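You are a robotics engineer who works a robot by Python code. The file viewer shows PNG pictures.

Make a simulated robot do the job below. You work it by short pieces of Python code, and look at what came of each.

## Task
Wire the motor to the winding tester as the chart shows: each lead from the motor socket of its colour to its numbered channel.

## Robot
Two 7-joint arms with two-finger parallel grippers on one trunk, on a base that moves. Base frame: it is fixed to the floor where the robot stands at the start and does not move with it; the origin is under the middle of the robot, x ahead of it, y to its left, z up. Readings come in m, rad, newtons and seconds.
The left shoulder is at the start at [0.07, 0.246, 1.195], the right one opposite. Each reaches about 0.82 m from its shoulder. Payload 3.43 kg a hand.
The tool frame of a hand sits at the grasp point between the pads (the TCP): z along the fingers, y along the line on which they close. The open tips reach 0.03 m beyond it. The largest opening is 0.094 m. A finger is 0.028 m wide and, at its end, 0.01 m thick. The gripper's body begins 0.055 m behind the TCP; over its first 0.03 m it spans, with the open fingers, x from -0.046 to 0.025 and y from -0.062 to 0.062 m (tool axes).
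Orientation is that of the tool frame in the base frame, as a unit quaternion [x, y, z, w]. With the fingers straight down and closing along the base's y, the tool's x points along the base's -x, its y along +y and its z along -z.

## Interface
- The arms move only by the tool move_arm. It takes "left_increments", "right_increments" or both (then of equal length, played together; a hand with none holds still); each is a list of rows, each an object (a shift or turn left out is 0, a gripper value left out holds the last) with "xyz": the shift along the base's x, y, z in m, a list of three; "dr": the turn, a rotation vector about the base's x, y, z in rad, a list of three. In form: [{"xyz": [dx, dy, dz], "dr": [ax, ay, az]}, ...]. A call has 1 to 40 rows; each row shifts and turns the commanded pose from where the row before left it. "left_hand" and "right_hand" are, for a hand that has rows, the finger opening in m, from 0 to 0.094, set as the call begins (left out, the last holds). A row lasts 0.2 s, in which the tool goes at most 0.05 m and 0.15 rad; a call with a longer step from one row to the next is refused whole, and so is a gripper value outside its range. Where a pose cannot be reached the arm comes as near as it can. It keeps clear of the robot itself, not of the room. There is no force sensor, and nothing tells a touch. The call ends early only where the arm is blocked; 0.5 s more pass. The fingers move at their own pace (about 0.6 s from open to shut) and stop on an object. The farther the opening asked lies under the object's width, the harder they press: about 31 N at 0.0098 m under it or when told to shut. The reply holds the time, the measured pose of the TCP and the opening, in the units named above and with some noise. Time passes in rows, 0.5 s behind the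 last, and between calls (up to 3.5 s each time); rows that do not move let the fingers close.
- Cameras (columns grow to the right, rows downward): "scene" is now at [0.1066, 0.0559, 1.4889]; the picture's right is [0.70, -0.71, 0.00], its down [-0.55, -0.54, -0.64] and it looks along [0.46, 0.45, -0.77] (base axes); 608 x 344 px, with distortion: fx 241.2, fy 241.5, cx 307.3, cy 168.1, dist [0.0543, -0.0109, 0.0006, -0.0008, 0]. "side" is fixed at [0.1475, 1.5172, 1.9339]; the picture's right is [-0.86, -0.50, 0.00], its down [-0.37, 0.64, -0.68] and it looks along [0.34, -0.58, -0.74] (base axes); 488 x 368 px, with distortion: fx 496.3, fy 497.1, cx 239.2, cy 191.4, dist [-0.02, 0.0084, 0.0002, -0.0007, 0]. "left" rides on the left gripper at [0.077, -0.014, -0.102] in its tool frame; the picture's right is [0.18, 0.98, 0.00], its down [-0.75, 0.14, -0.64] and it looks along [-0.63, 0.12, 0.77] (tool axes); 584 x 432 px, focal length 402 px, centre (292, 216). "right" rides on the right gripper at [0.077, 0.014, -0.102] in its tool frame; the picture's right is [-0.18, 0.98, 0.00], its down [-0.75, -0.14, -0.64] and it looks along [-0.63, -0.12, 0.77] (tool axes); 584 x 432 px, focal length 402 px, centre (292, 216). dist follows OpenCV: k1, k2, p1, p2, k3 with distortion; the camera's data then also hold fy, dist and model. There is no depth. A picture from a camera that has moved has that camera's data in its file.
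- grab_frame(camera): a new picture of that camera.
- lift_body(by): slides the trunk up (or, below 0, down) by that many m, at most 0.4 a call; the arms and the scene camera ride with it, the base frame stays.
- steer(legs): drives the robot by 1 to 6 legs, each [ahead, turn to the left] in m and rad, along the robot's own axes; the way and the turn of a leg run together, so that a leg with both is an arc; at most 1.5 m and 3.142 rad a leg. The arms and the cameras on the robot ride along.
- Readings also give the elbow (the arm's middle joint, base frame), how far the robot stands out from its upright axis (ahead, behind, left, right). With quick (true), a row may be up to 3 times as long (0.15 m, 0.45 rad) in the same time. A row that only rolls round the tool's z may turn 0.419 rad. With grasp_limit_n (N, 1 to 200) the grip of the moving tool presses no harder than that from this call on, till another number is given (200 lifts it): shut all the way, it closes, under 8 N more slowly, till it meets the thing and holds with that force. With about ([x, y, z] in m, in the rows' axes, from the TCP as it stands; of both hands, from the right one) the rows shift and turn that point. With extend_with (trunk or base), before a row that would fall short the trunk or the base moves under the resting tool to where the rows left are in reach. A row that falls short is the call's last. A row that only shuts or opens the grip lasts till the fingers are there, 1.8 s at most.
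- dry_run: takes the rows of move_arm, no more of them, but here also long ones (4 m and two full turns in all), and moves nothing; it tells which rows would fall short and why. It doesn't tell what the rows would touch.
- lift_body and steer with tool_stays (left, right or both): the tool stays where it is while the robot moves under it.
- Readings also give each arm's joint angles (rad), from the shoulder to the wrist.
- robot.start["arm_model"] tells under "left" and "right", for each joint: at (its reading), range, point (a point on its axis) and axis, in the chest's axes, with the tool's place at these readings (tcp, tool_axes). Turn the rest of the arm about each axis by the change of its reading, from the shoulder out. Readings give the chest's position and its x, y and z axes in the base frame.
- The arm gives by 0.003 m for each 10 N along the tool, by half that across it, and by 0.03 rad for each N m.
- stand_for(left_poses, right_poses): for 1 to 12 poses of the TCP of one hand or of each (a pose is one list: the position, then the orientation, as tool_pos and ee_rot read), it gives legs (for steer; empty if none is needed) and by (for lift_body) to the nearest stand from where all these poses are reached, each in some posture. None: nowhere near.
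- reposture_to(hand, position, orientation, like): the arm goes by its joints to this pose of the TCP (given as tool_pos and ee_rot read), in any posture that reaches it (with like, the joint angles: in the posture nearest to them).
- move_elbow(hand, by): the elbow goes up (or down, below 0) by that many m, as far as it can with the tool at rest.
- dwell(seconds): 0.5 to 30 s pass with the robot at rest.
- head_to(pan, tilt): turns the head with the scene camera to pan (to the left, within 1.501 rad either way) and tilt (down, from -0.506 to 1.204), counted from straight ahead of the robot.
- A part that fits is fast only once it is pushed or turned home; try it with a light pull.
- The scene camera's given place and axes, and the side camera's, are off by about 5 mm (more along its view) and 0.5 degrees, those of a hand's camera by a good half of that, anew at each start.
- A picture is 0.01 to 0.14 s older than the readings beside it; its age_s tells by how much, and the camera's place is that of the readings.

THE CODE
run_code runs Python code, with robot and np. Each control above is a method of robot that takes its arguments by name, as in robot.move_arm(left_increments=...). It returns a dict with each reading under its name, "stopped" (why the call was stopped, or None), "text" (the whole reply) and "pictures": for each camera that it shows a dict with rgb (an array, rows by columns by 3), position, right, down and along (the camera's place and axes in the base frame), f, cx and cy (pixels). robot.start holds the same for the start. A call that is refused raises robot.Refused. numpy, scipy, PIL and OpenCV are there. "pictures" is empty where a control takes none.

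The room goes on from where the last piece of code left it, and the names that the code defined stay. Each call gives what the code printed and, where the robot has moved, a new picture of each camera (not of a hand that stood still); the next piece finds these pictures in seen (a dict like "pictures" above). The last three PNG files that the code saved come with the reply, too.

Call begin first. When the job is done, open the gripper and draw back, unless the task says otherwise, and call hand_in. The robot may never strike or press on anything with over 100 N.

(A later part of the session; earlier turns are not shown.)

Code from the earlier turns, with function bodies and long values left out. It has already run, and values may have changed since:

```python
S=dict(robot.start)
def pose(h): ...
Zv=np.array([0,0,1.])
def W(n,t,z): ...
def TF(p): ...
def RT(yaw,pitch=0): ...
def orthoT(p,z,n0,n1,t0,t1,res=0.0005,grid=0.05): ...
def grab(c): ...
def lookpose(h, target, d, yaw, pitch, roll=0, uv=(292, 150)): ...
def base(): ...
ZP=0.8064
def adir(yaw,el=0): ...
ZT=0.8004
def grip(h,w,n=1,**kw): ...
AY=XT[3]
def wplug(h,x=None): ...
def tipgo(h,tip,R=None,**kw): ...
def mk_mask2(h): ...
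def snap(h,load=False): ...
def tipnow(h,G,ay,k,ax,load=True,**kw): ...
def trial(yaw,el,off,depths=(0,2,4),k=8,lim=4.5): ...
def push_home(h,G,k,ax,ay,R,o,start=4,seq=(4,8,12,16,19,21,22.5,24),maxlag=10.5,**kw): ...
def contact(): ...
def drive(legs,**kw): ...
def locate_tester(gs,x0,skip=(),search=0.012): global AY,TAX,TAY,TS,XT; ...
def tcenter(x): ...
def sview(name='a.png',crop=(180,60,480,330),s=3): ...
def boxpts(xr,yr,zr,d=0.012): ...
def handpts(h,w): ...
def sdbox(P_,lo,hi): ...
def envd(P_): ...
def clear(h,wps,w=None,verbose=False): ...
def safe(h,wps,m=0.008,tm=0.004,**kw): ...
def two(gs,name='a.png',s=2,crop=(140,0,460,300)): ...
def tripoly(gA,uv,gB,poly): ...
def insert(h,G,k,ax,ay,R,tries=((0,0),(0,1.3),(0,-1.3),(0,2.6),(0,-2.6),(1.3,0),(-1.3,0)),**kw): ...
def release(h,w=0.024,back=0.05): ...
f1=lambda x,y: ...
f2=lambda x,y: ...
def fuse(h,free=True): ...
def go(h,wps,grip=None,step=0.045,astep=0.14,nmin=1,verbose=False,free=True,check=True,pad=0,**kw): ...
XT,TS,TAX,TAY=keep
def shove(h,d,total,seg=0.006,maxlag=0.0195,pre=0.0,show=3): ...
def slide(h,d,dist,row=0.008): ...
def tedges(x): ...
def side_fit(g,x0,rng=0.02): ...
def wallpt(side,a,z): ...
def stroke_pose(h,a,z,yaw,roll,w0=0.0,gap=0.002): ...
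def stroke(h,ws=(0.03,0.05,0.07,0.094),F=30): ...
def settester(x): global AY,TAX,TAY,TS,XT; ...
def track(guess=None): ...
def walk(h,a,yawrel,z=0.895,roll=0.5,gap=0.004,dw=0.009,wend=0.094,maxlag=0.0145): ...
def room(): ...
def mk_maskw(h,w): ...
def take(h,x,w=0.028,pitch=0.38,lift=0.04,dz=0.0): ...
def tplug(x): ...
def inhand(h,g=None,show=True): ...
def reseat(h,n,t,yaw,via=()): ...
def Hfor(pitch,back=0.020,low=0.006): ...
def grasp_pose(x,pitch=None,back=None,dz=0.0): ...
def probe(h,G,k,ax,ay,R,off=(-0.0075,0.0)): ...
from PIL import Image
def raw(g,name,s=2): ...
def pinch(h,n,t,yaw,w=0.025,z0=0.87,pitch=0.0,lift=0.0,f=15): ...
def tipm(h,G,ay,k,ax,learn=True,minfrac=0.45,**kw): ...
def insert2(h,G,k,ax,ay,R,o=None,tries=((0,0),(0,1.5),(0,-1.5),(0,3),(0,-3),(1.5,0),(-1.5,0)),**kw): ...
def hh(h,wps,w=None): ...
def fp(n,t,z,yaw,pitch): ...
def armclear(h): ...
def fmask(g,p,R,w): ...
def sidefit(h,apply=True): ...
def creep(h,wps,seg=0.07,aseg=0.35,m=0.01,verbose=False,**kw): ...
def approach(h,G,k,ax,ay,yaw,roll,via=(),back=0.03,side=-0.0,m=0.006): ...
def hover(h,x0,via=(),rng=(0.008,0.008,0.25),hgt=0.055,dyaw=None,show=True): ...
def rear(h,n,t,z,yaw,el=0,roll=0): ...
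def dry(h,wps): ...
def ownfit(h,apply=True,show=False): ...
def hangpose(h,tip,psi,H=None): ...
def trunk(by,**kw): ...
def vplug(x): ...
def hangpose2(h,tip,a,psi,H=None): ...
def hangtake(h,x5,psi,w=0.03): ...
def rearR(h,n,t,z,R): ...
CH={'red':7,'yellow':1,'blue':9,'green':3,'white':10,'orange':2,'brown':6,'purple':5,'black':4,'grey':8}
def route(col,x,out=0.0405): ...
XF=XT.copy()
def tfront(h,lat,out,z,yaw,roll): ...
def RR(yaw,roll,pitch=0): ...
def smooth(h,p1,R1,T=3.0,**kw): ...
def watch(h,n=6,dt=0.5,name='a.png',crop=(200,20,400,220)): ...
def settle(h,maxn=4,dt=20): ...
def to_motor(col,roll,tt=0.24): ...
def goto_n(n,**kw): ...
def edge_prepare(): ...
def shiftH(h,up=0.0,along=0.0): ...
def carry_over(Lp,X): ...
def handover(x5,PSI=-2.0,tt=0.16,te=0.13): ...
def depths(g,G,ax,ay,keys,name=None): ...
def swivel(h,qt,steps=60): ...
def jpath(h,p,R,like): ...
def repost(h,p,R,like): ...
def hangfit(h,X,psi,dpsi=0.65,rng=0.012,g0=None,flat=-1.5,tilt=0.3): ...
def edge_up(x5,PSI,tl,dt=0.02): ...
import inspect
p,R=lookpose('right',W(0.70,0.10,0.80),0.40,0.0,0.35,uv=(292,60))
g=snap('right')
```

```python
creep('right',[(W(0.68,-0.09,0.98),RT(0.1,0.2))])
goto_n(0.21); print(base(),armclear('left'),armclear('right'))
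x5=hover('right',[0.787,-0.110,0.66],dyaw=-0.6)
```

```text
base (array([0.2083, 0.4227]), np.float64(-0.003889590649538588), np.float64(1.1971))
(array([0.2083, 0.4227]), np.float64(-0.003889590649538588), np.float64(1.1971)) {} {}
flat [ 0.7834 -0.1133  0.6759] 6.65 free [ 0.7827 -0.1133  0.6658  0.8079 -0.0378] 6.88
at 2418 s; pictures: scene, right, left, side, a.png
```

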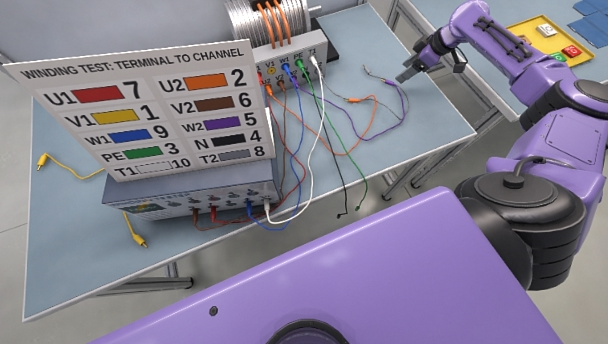

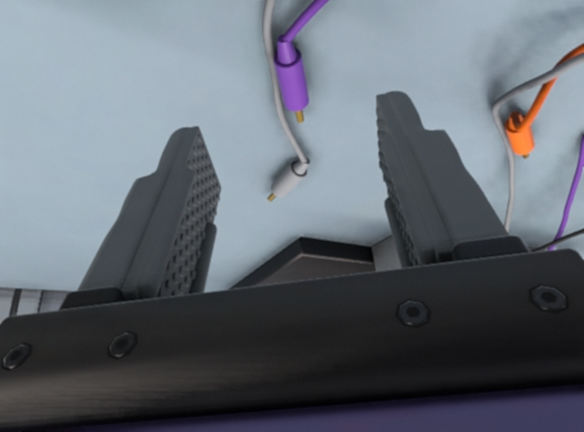

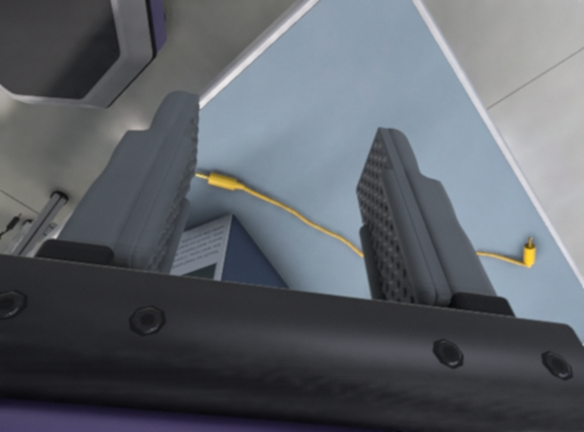

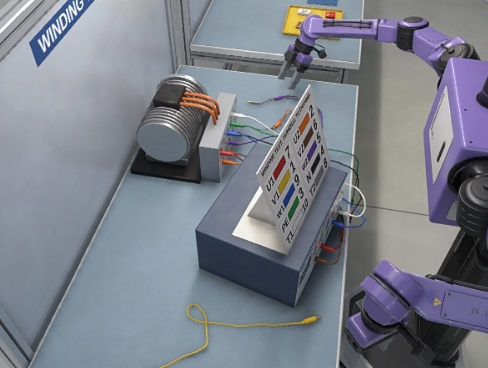

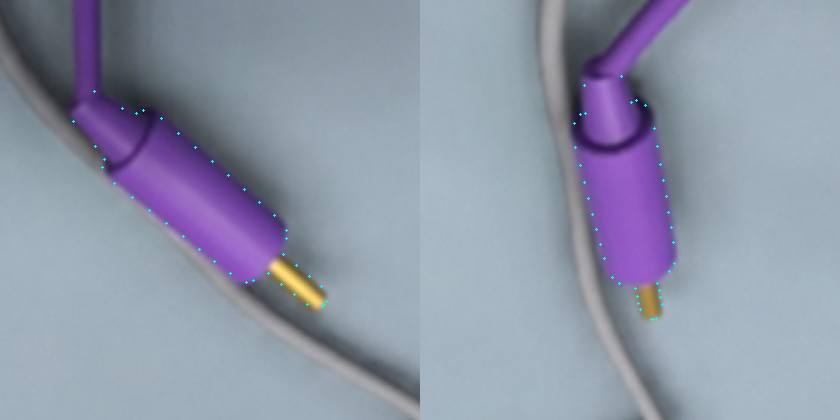

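```python
def nudge(h,x,dv,hgt=0.0048,w=0.022):
    R=RT(x[2],0); p=W(x[0],x[1],ZT+hgt)-R.apply([0,0,0.03])
    safe(h,[(p+0.04*Zv,R)],grip=w,pad=1); go(h,[(p+0.01*Zv,R)],step=0.02); go(h,[(p,R)],step=0.01,pad=1,free=False)
    print('w',grip(h,0.0,2,grasp_limit_n=10))
    go(h,[(p+dv+0.001*Zv,R)],step=0.008,pad=1,free=False); grip(h,0.03,2,grasp_limit_n=200)
    go(h,[(p+dv+0.06*Zv,R)],step=0.02,pad=1)
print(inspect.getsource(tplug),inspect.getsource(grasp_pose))
dv=W(-0.016,0.020,0)
nudge('right',x5,dv)
```

```text
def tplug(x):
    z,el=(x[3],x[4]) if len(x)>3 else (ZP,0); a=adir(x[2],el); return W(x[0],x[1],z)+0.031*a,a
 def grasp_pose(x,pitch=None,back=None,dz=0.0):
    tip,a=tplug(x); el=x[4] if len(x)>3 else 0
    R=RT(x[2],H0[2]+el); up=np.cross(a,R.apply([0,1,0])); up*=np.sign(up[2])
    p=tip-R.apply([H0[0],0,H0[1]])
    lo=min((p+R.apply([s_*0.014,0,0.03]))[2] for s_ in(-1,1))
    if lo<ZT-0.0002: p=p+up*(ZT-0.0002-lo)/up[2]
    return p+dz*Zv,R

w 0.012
at 2426 s; pictures: scene, right, side
```

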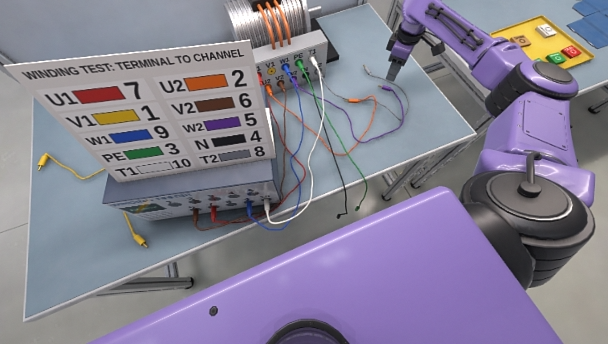

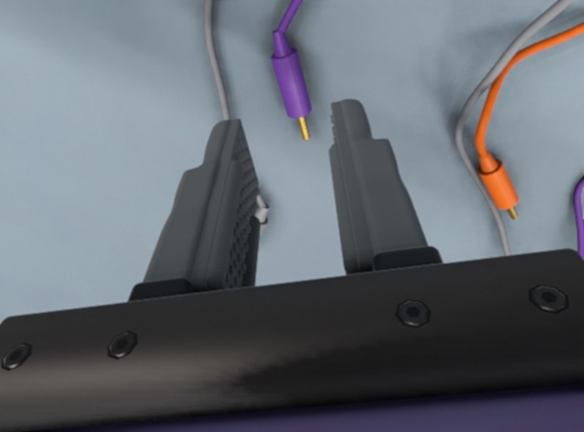

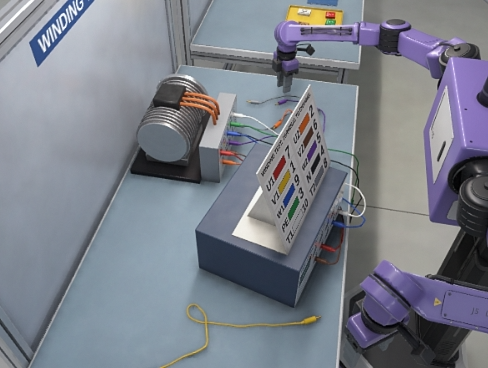

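```python
g=snap('right'); im=Image.fromarray(g['rgb'][0:260,424:584]).resize((640,1040),Image.BICUBIC); im.save('b.png')
x5=hover('right',[x5[0]-0.016,x5[1]+0.020,x5[2]],dyaw=-0.6)
```

```text
flat [ 0.7671 -0.0928  0.7491] 6.61 free [ 0.7659 -0.0931  0.7316  0.8085 -0.0393] 6.96
at 2429 s; pictures: scene, right, side, b.png, a.png
```

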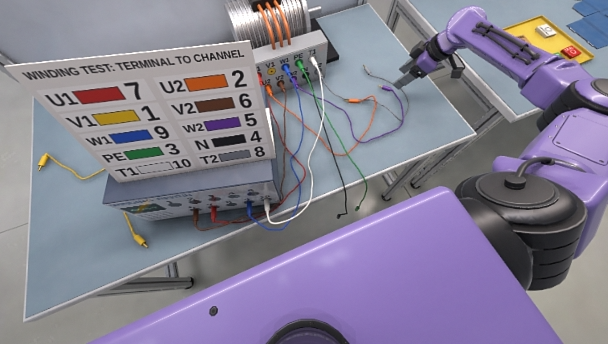

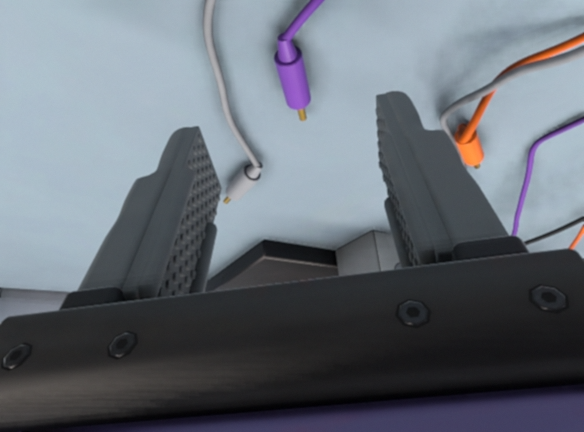

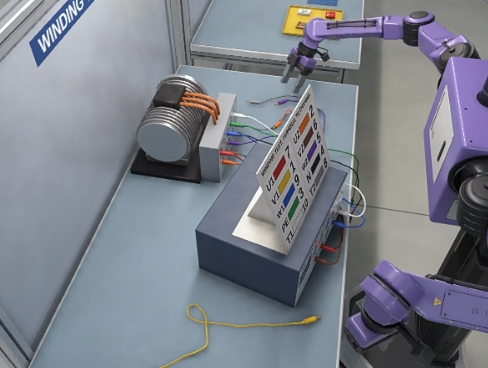

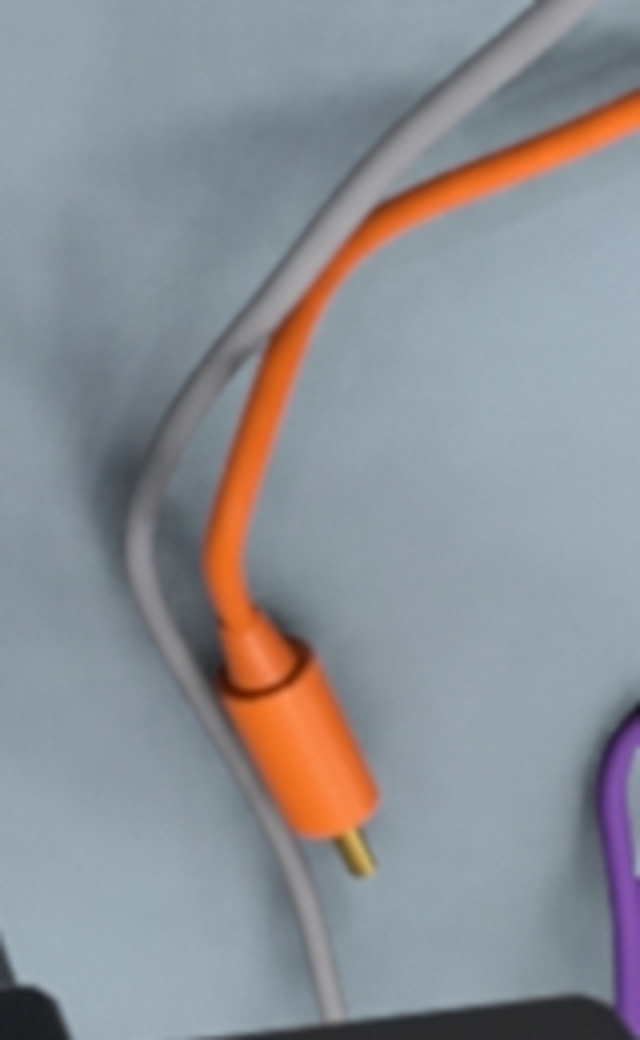

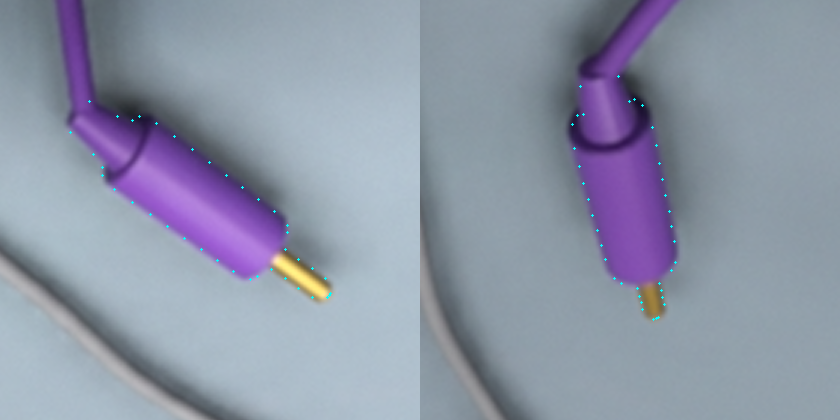

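```python
x5=np.array([0.7664,-0.0930,0.738,0.8077,-0.015])
print(take('right',x5,w=.026,lift=.05))
```

```text
width 0.0116 [-0.0292  0.0436  0.44    0.      0.    ]
True
at 2433 s; pictures: scene, right, side, a.png
```

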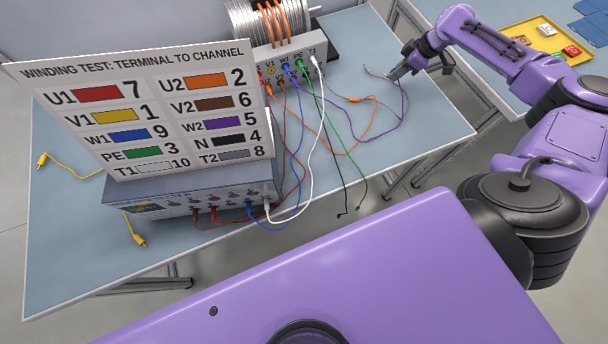

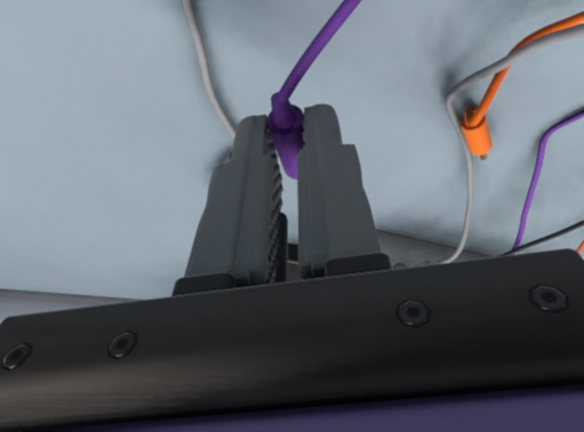

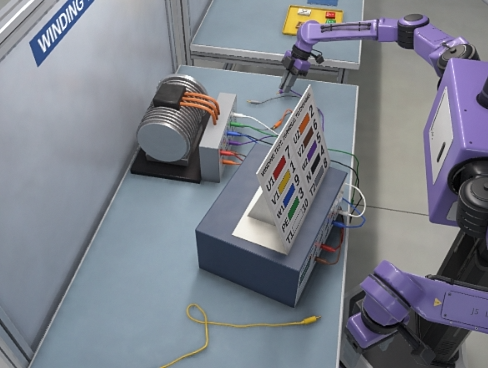

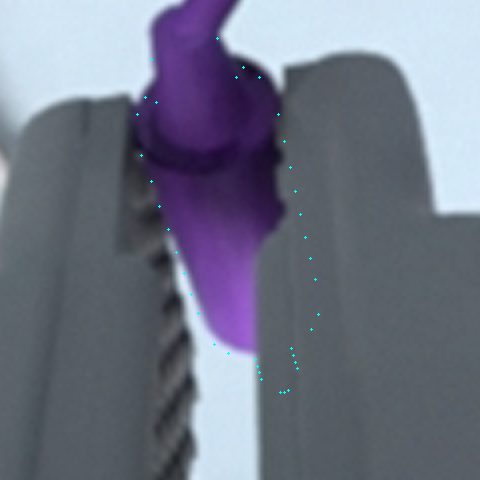

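```python
creep('right',[rear('right',0.70,-0.08,0.99,0.8,0,0.0),rear('right',0.62,-0.04,1.08,1.0,0,0.1)],seg=0.1,step=0.025)
goto_n(0.112,tool_stays='right')
creep('right',[rear('right',0.54,0.06,1.10,1.0,0,0.1),rear('right',0.48,0.20,1.08,1.0,0,0.1)],seg=0.1,step=0.02)
```

```text
base (array([0.1125, 0.4227]), np.float64(-0.003889590649538588), np.float64(1.1899))
at 2448 s; pictures: scene, right, left, side
```

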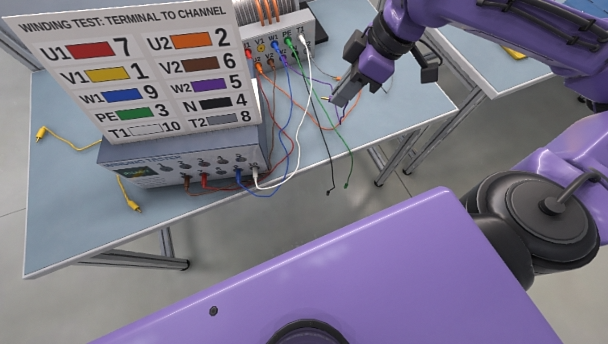

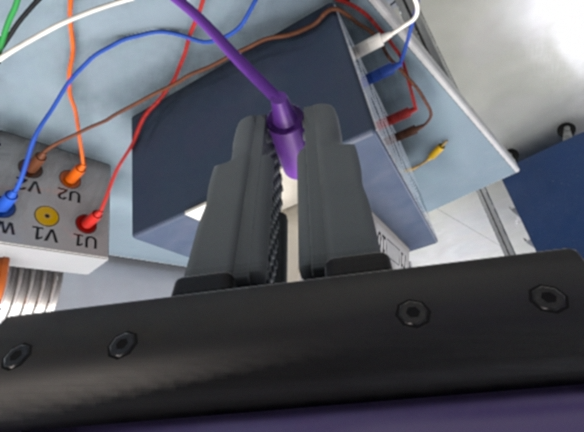

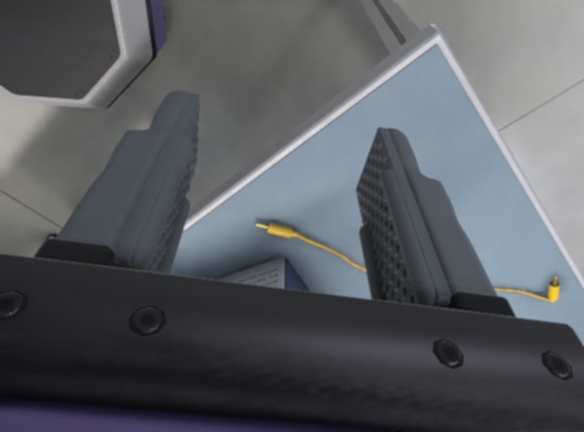

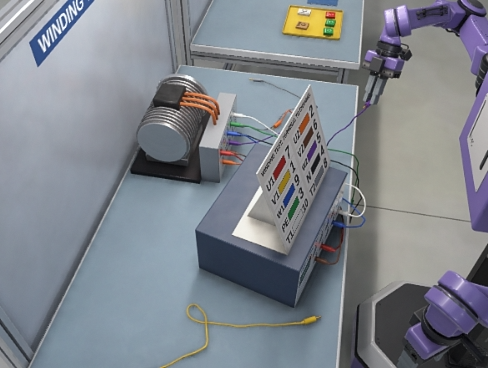

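```python
print({k:np.round([(TS[k]-TS[10])@TAY,TS[k][2]],3) for k in TS})
creep('right',[rear('right',0.455,0.33,1.03,0.7,0,0.1),rear('right',0.445,0.43,0.97,0.1,0,0.1)],seg=0.1,step=0.02)
lat=(TS[5]-TS[10])@TAY
creep('right',[tfront('right',lat,0.085,0.925,AY,0.05)],step=0.02)
R,o=approach('right',TS,5,TAX,TAY,AY,0.05,back=0.018)
print(o)
```

```text
{10: array([0.   , 0.846]), 5: array([0.023, 0.906]), 9: array([0.046, 0.846]), 4: array([0.069, 0.906]), 8: array([0.092, 0.846]), 3: array([0.115, 0.906]), 7: array([0.138, 0.846]), 2: array([0.161, 0.906]), 6: array([0.184, 0.846]), 1: array([0.207, 0.906])}
clear {'tester': 0.004}
pnp [9, 4, 8, 3, 7] [ 0.24 -0.23  0.  ] [0.0014 0.0001 0.0032] rms 0.02
approach [-18.49  -0.23   0.28] 5
[ 0.0005  0.0003 -0.0003]
at 2456 s; pictures: scene, right, side
```

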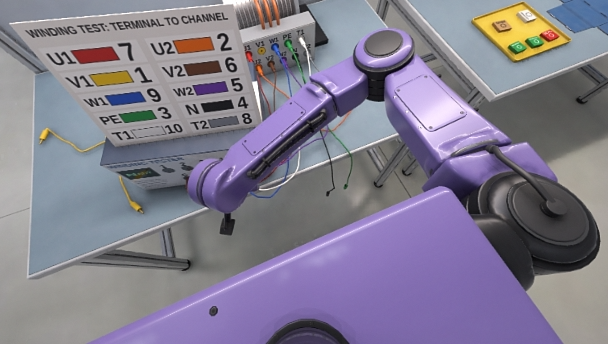

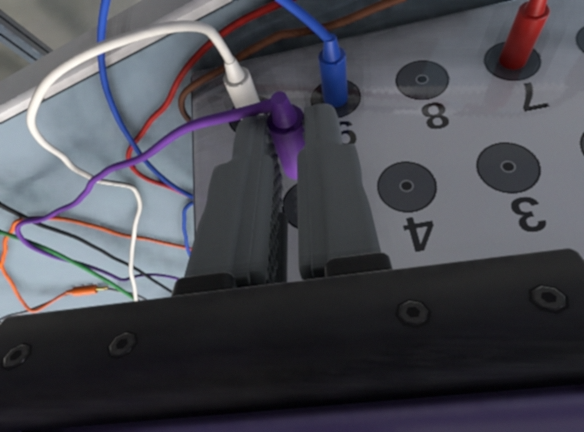

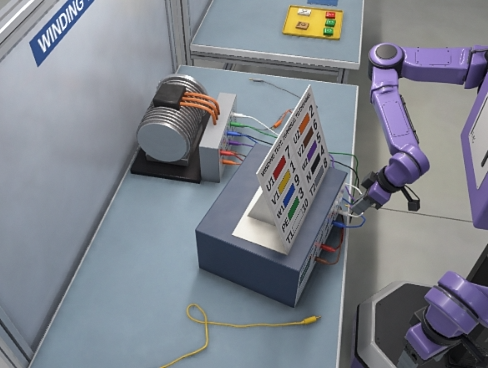

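```python
r=insert2('right',TS,5,TAX,TAY,R,o=o*0.5); print(r)
```

```text
aligned? [-4.06 -0.62 -0.18] 5
 try 0 0 [ 4.86 -0.42  0.39] 6
  cmd 9 real [ 8.1  -0.32  0.43] 6 rot [-0.     0.005 -0.001] 0.0115
  cmd 13 real [ 9.81 -0.32  0.4 ] 6 rot [0.    0.007 0.   ] 0.0115
  cmd 17 real [11.36 -0.25  0.41] 6 rot [0.003 0.014 0.002] 0.0115
  cmd 20 real [15.06 -0.22  0.44] 6 rot [0.002 0.013 0.003] 0.0115
  cmd 22.5 real [16.05 -0.2   0.46] 6 rot [0.002 0.014 0.002] 0.0115
  cmd 24.5 real [16.05 -0.17  0.43] 6 rot [0.003 0.016 0.003] 0.0115
 relaxed 16.08, light pull: depth [16.08 -0.17  0.53]
 seated 5 16.05
True
at 2465 s; pictures: scene, right, side
```

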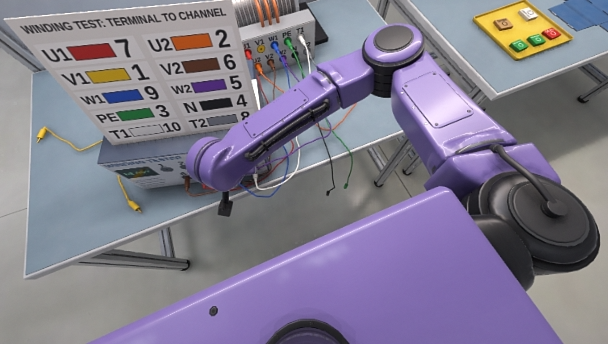

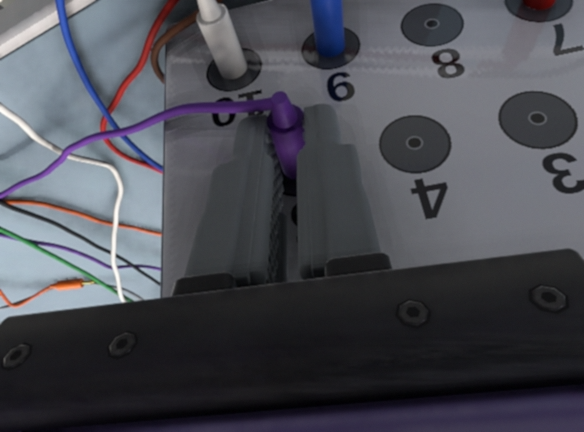

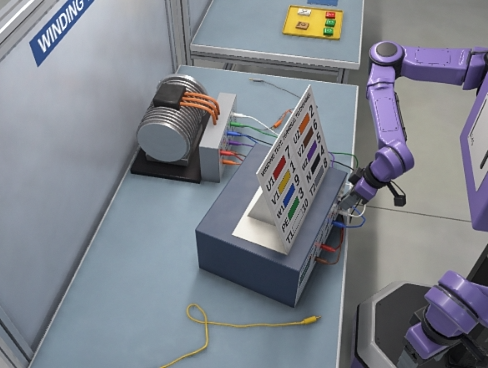

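```python
release('right',back=0.06)
Image.fromarray(grab('right')['rgb']).save('b.png')
creep('right',[(W(0.44,0.38,1.02),RT(0.0,0.3)),(W(0.48,0.18,1.04),RT(0.1,0.2))],seg=0.12)
p,R=lookpose('right',W(0.66,0.12,0.80),0.42,0.0,0.15,uv=(292,60)); print(TF(p),dry('right',[(p,R)]))
creep('right',[(p,R)],seg=0.12,grip=0.094)
g=snap('right')
Image.fromarray(orthoT(g,0.806,0.45,0.95,-0.25,0.45,res=0.0007)).save('a.png')
```

```text
[0.561  0.1317 1.0842] ok
at 2471 s; pictures: scene, right, side, b.png, a.png
```

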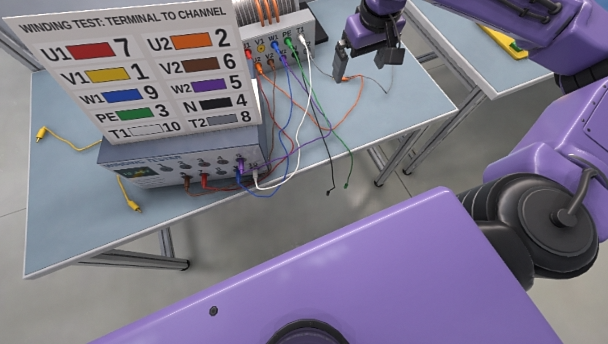

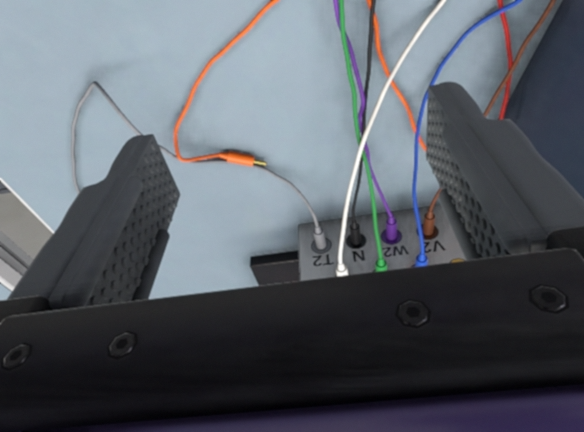

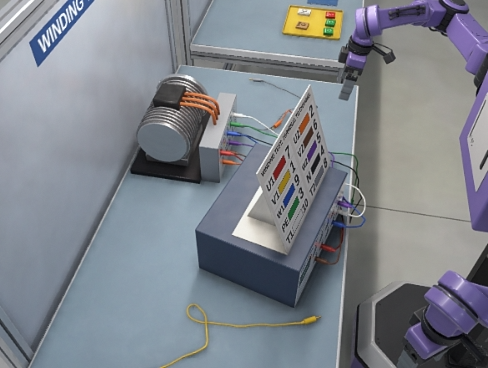

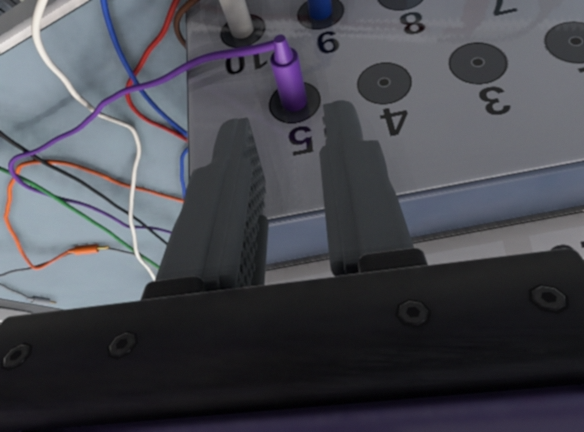

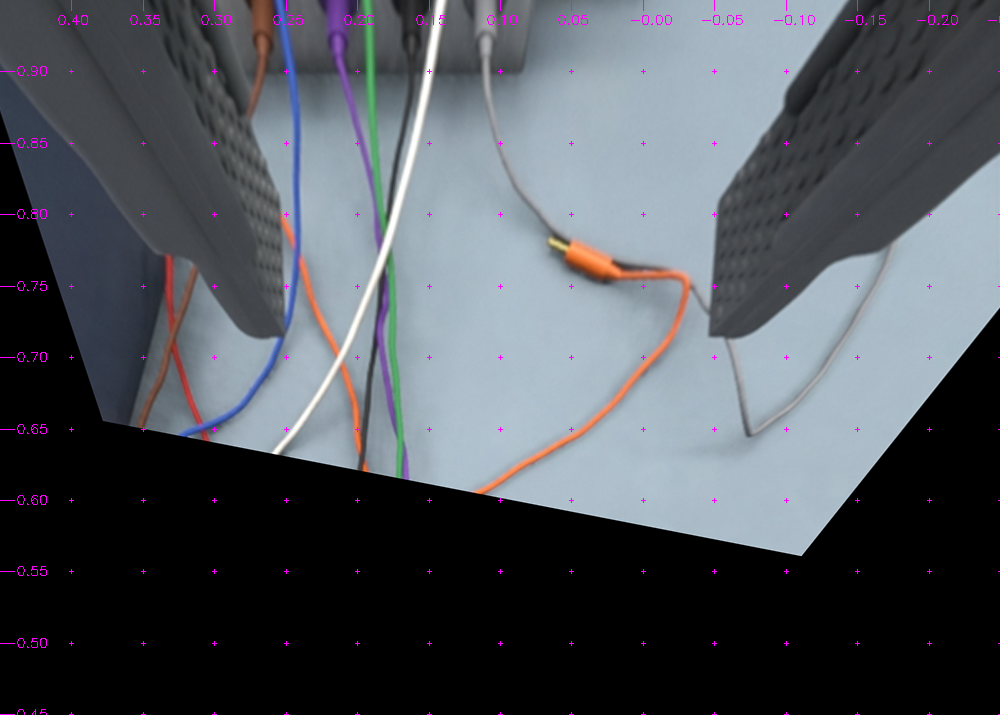

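```python
print(TF(np.array(S['left_elbow'])),TF(pose('left')[0]))
creep('right',[(W(0.60,-0.02,1.05),RT(0.0,0.2))],seg=0.12,grip=0.06)
goto_n(0.21); print(armclear('left'),armclear('right'))
goto_n(0.25); print(armclear('left'),armclear('right'))
p,R=lookpose('right',W(0.84,-0.09,0.80),0.30,0.0,0.3,uv=(292,110)); print(TF(p),dry('right',[(p,R)]))
creep('right',[(p,R)],seg=0.12,grip=0.06)
g=snap('right')
Image.fromarray(orthoT(g,0.806,0.62,0.95,-0.25,0.15,res=0.0005)).save('a.png')
```

```text
[0.0512 0.9243 1.2334] [0.3816 0.9516 1.086 ]
base (array([0.212 , 0.4228]), np.float64(-0.0037947631812114135), np.float64(1.1923))
{} {}
base (array([0.251 , 0.4247]), np.float64(-0.003699941736416801), np.float64(1.1901))
{} {}
[ 0.744  -0.08    0.9478] ok
at 2480 s; pictures: scene, right, left, side, a.png
```

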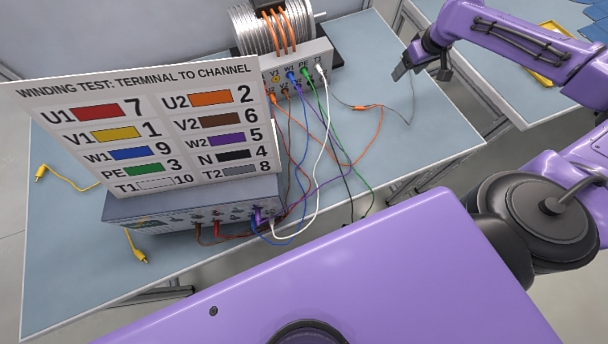

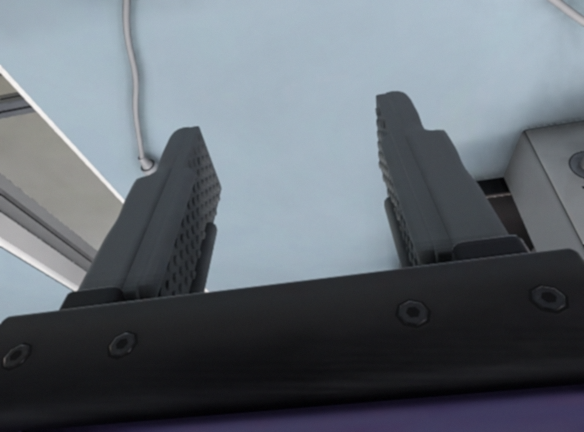

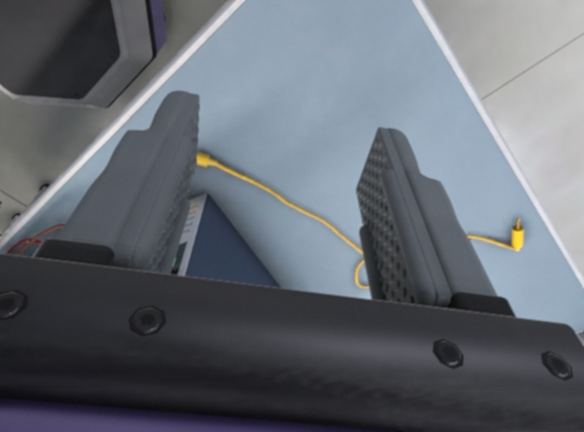

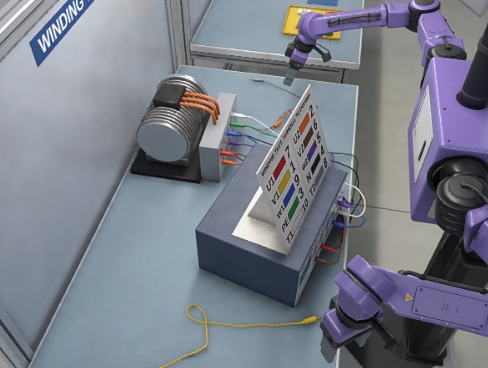

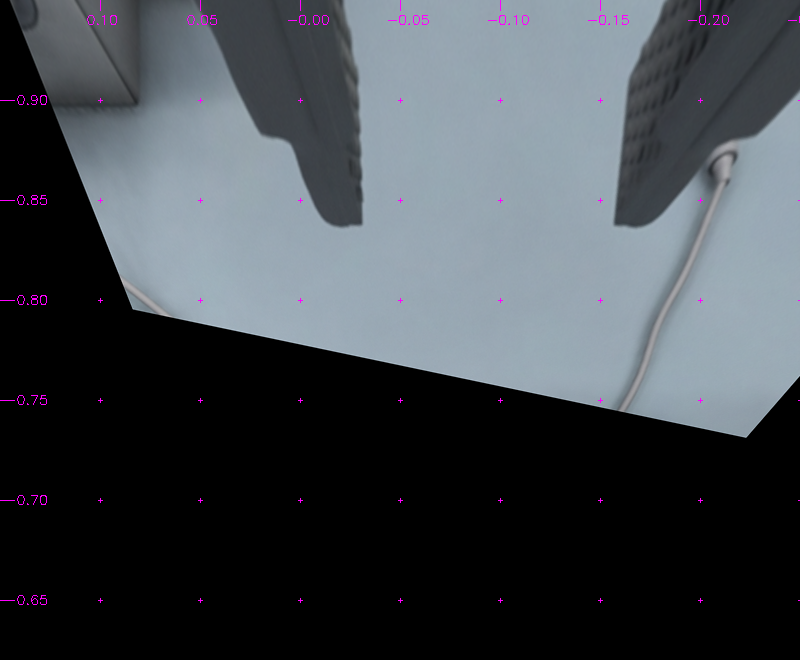

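```python
for yaw in (-0.3,0,0.2):
    x0=np.r_[0.885,-0.213,yaw,ZP,0]; p,R=grasp_pose(x0); print(yaw,dry('right',[(p+0.055*Zv-0.025*adir(yaw),R),(p,R)]))
print(S.keys()); print(robot.dwell(seconds=0.5)['text'])
```

```text
-0.3 ok
0 right hand would fall short: row 2 (row 2: the arm is stretched; short by 0.019 m and 0.0 rad; the last pose is in reach with the trunk moved by -0.05 m; with extend_with
0.2 right hand would fall short: row 2 (row 2: the arm is stretched; short by 0.049 m and 0.0 rad; the last pose is in reach with the trunk moved by -0.15 m; with extend_with
dict_keys(['stopped', 'text', 'time_s', 'left_tool_pos', 'left_ee_rot', 'left_grip_width', 'left_joint angles', 'left_elbow', 'right_tool_pos', 'right_ee_rot', 'right_grip_width', 'right_joint angles', 'right_elbow', 'trunk travel left (down, up)', 'robot x, y, heading', 'stands out', 'chest position', 'chest axes', 'head pan, tilt', 'pictures', 'arm_model', 'left hand out of reach, approached as far as the arm can', "left joints allow a turn about the tool's z of", 'right hand out of reach, approached as far as the arm can', "right joints allow a turn about the tool's z of", 'stopped in row 3 (right hand)', 'stopped in row 2 (right hand)', 'stopped in row 1 (right hand)'])
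time_s: 2480.8
left_tool_pos: [0.1886, 1.0676, 1.0868]
left_ee_rot: [0.282, 0.959, -0.001, 0.001]
left_grip_width: 0.0598
left_joint angles: [1.351, 2.164, 1.965, 2.135, -0.651, -2.07, -0.187]
left_elbow: [-0.1194, 0.9359, 1.235]
right_tool_pos: [0.7302, 0.164, 0.9466]
right_ee_rot: [-0.16, 0.976, 0.024, 0.148]
right_grip_width: 0.0595
right_joint angles: [1.456, 1.538, 1.518, 1.726, -1.297, -1.312, 0.579]
right_elbow: [0.3752, 0.0091, 1.1852]
trunk travel left (down, up): [-0.771, 0.069]
robot x, y, heading: [0.1013, 0.4846, 0.319]
stands out: [0.521, 0.272, 0.603, 0.594]
chest position: [0.1014, 0.4826, 1.1901]
chest axes: [[0.9482, 0.3177, -0.0001], [-0.3177, 0.9482, 0.0001], [0.0001, -0.0001, 1.0]]
head pan, tilt: [-0.4, 1.15]
at 2481 s; pictures: scene, side
```

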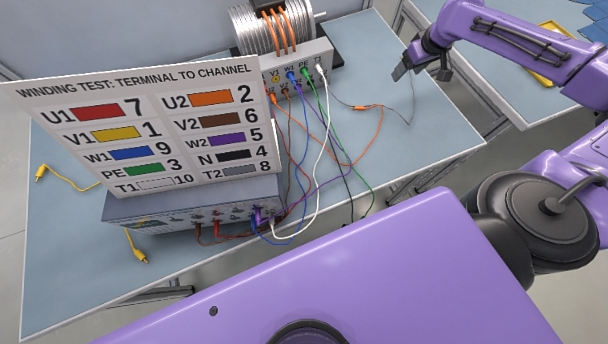

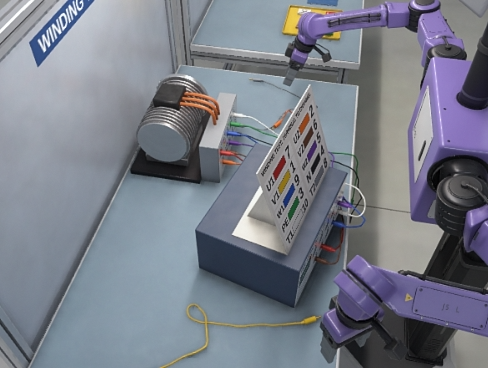

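```python
trunk(-0.10,tool_stays='right'); print(armclear('left'),armclear('right'))
p,R=lookpose('right',W(0.885,-0.213,0.80),0.25,-0.3,0.4,uv=(292,110)); print(TF(p),dry('right',[(p,R)]))
creep('right',[(p,R)],seg=0.12,grip=0.06)
g=snap('right')
Image.fromarray(orthoT(g,0.806,0.75,0.98,-0.3,-0.05,res=0.0004)).save('a.png')
```

```text
trunk 1.0903
{} {}
[ 0.8166 -0.1855  0.9039] ok
at 2486 s; pictures: scene, right, left, side, a.png
```

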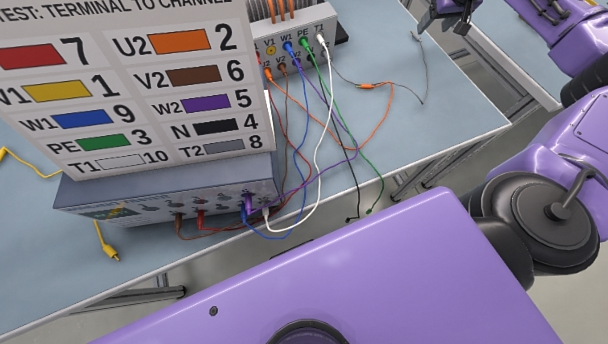

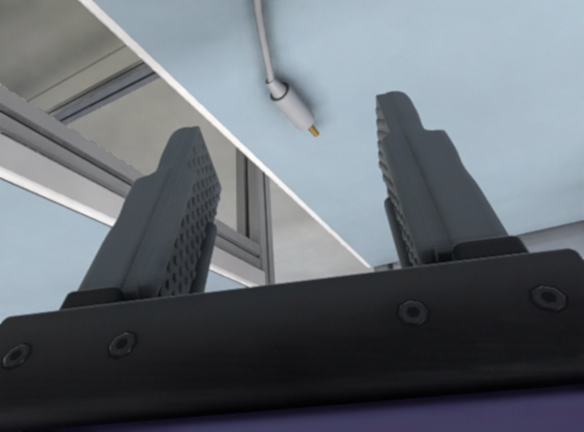

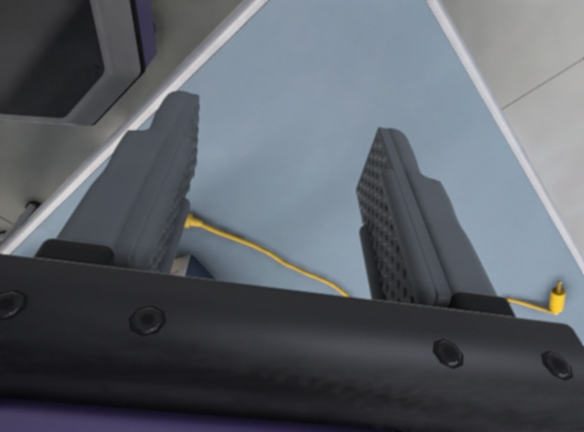

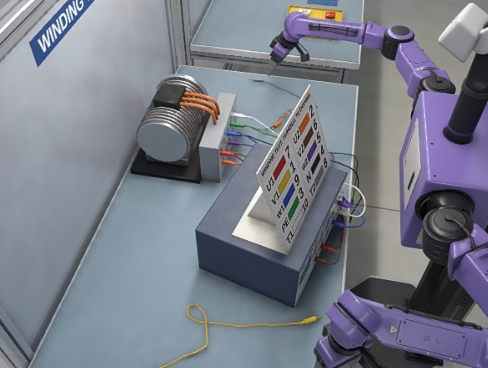

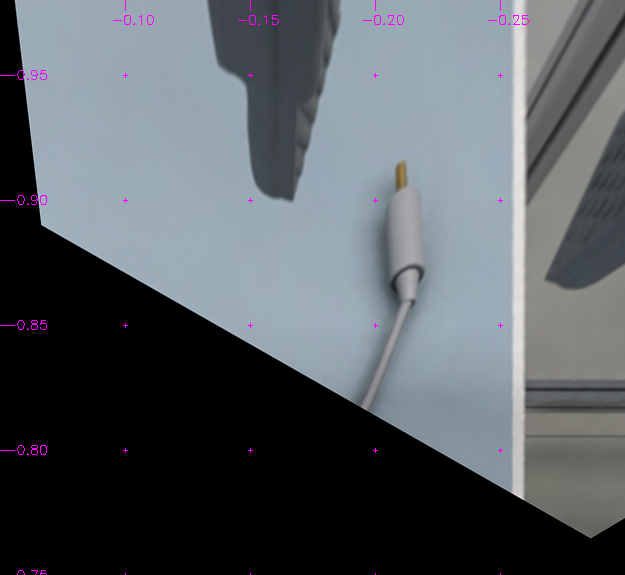

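```python
x5=hover('right',[0.885,-0.212,0.04],dyaw=-0.6)
```

```text
flat [ 0.8824 -0.2111  0.0644] 6.03 free [ 0.8825 -0.2107  0.0453  0.8076 -0.0608] 6.16
 -> flat
at 2489 s; pictures: scene, right, side, a.png
```

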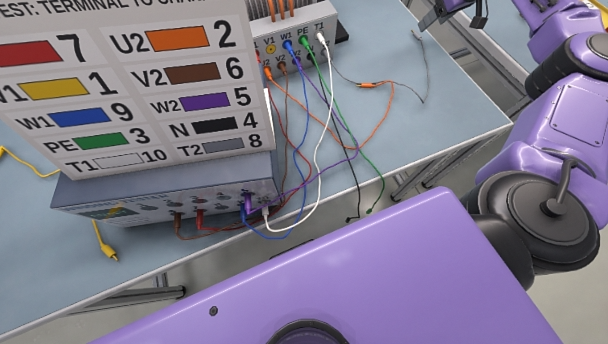

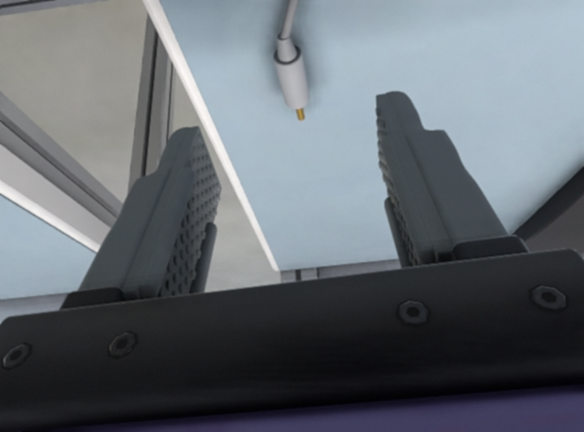

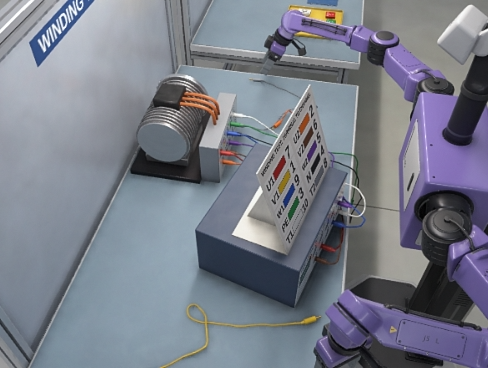

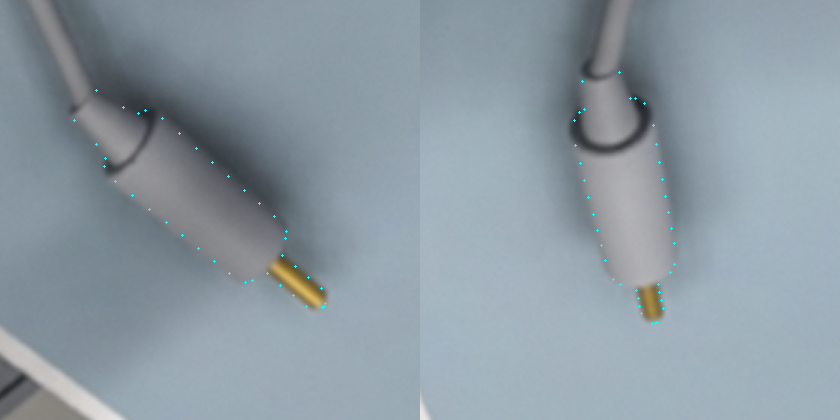

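```python
print(take('right',x5,w=.026,lift=.05))
```

```text
width 0.0111 [-0.0292  0.0436  0.44    0.      0.    ]
True
at 2493 s; pictures: scene, right, side, a.png
```

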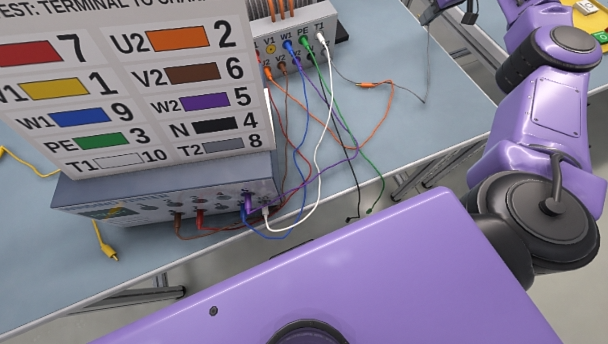

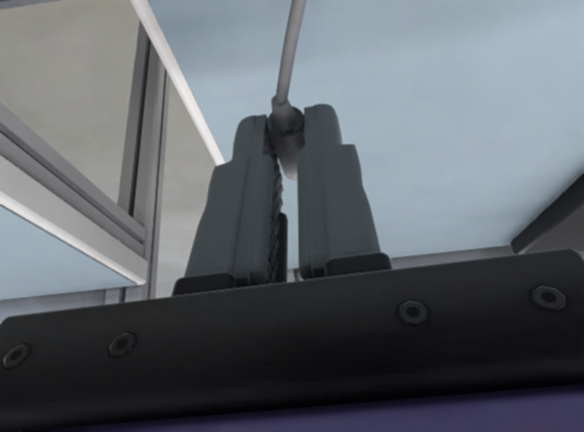

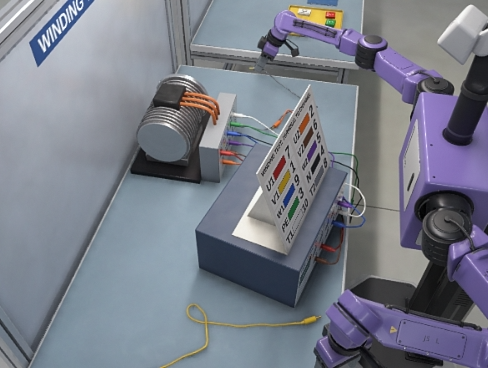

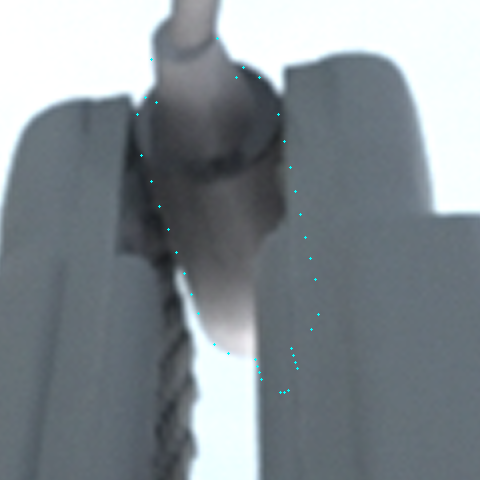

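```python
creep('right',[rear('right',0.83,-0.21,0.95,0.05,0,0.0),rear('right',0.78,-0.22,1.04,0.1,0,0.0)],seg=0.1,step=0.02)
trunk(1.194-base()[2])
creep('right',[rear('right',0.73,-0.24,1.23,0.3,0,0.0)],seg=0.1,step=0.02)
```

```text
trunk 1.1967
at 2502 s; pictures: scene, right, left, side
```

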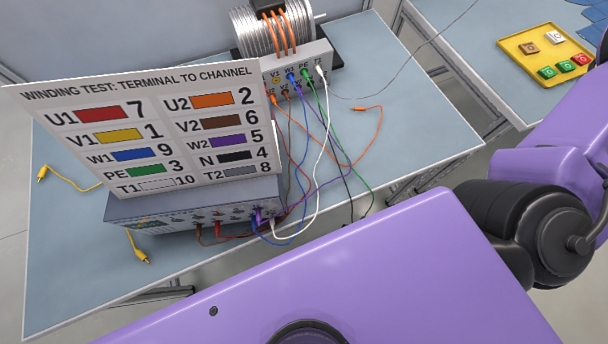

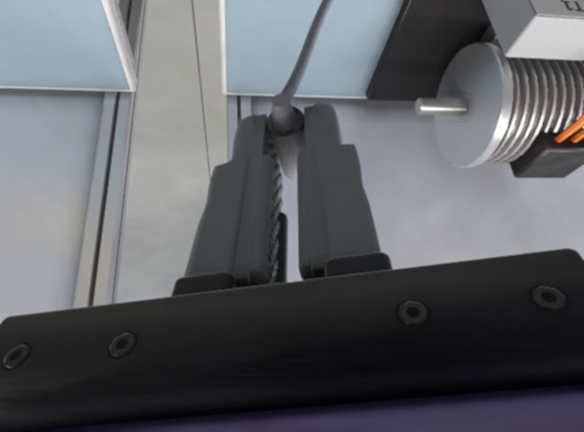

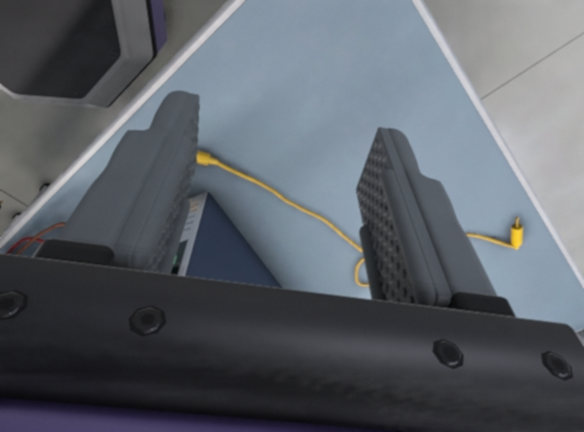

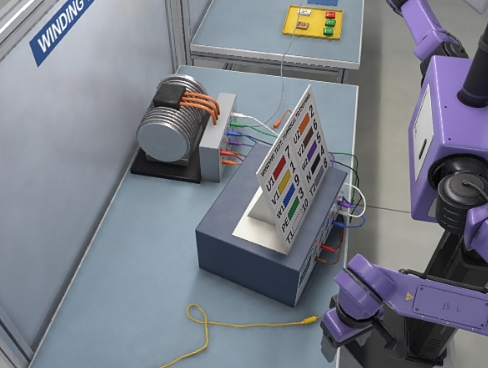

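```python
creep('right',[rear('right',0.66,-0.19,1.24,0.5,0,0.05),rear('right',0.58,-0.11,1.24,0.8,0,0.1)],seg=0.1,step=0.02)
goto_n(0.112,tool_stays='right')
creep('right',[rear('right',0.50,0.0,1.21,1.0,0,0.1),rear('right',0.45,0.14,1.16,1.0,0,0.1),rear('right',0.44,0.26,1.10,0.9,0,0.1)],seg=0.1,step=0.02)
```

```text
base (array([0.1121, 0.4245]), np.float64(-0.004964842632197486), np.float64(1.2009))
at 2519 s; pictures: scene, right, left, side
```

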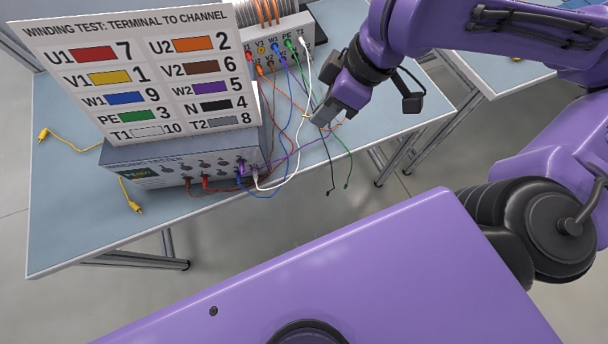

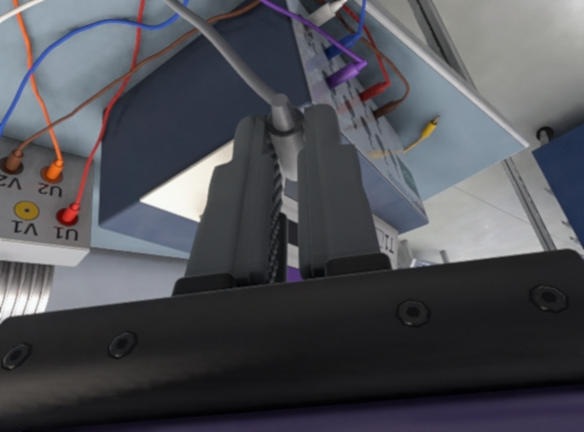

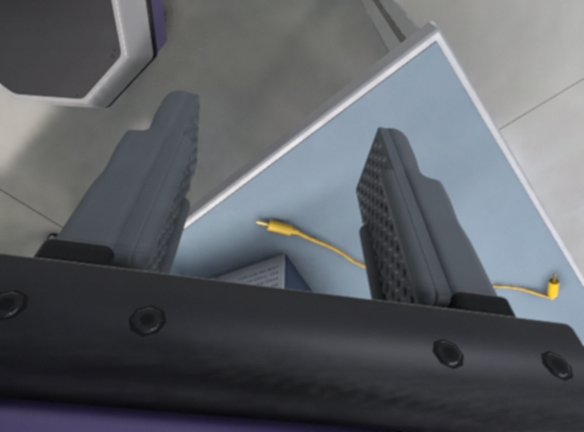

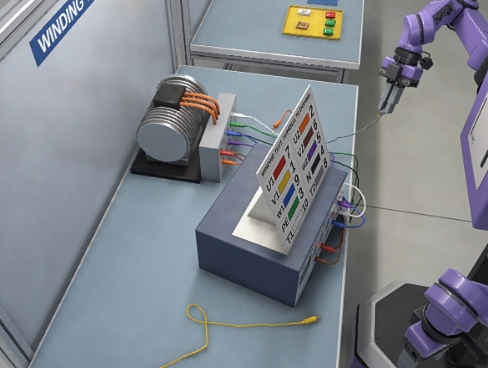

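```python
creep('right',[rear('right',0.44,0.35,1.03,0.7,0,0.1),tfront('right',0.0,0.10,0.96,0.3,0.1)],seg=0.1,step=0.015)
creep('right',[tfront('right',0.045,0.092,0.925,AY+0.2,0.1)],seg=0.1,step=0.012)
```

```text
Traceback (most recent call last):
  File "code252", line 1, in <module>
    creep('right',[rear('right',0.44,0.35,1.03,0.7,0,0.1),tfront('right',0.0,0.10,0.96,0.3,0.1)],seg=0.1,step=0.015)
    ~~~~~^^^^^^^^^^^^^^^^^^^^^^^^^^^^^^^^^^^^^^^^^^^^^^^^^^^^^^^^^^^^^^^^^^^^^^^^^^^^^^^^^^^^^^^^^^^^^^^^^^^^^^^^^^^
  File "code145", line 10, in creep
    safe(h,wp,m=m,**kw); ac=armclear(h)
    ~~~~^^^^^^^^^^^^^^^
  File "code58", line 40, in safe
    return go(h,wps,**kw)
  File "code82", line 16, in go
    if 'fall short' in t: raise Fail(t)
                          ^^^^^^^^^^^^^
Fail: right hand would fall short: row 1 (row 1: joint 4 at its end (1 is at the shoulder); short by 0.057 m and 0.105 rad; the last pose is in reach with the trunk moved by -0.05 m; with extend_with the robot looks for a place from which the rows are in reach)
at 2519 s; pictures: scene, side
```

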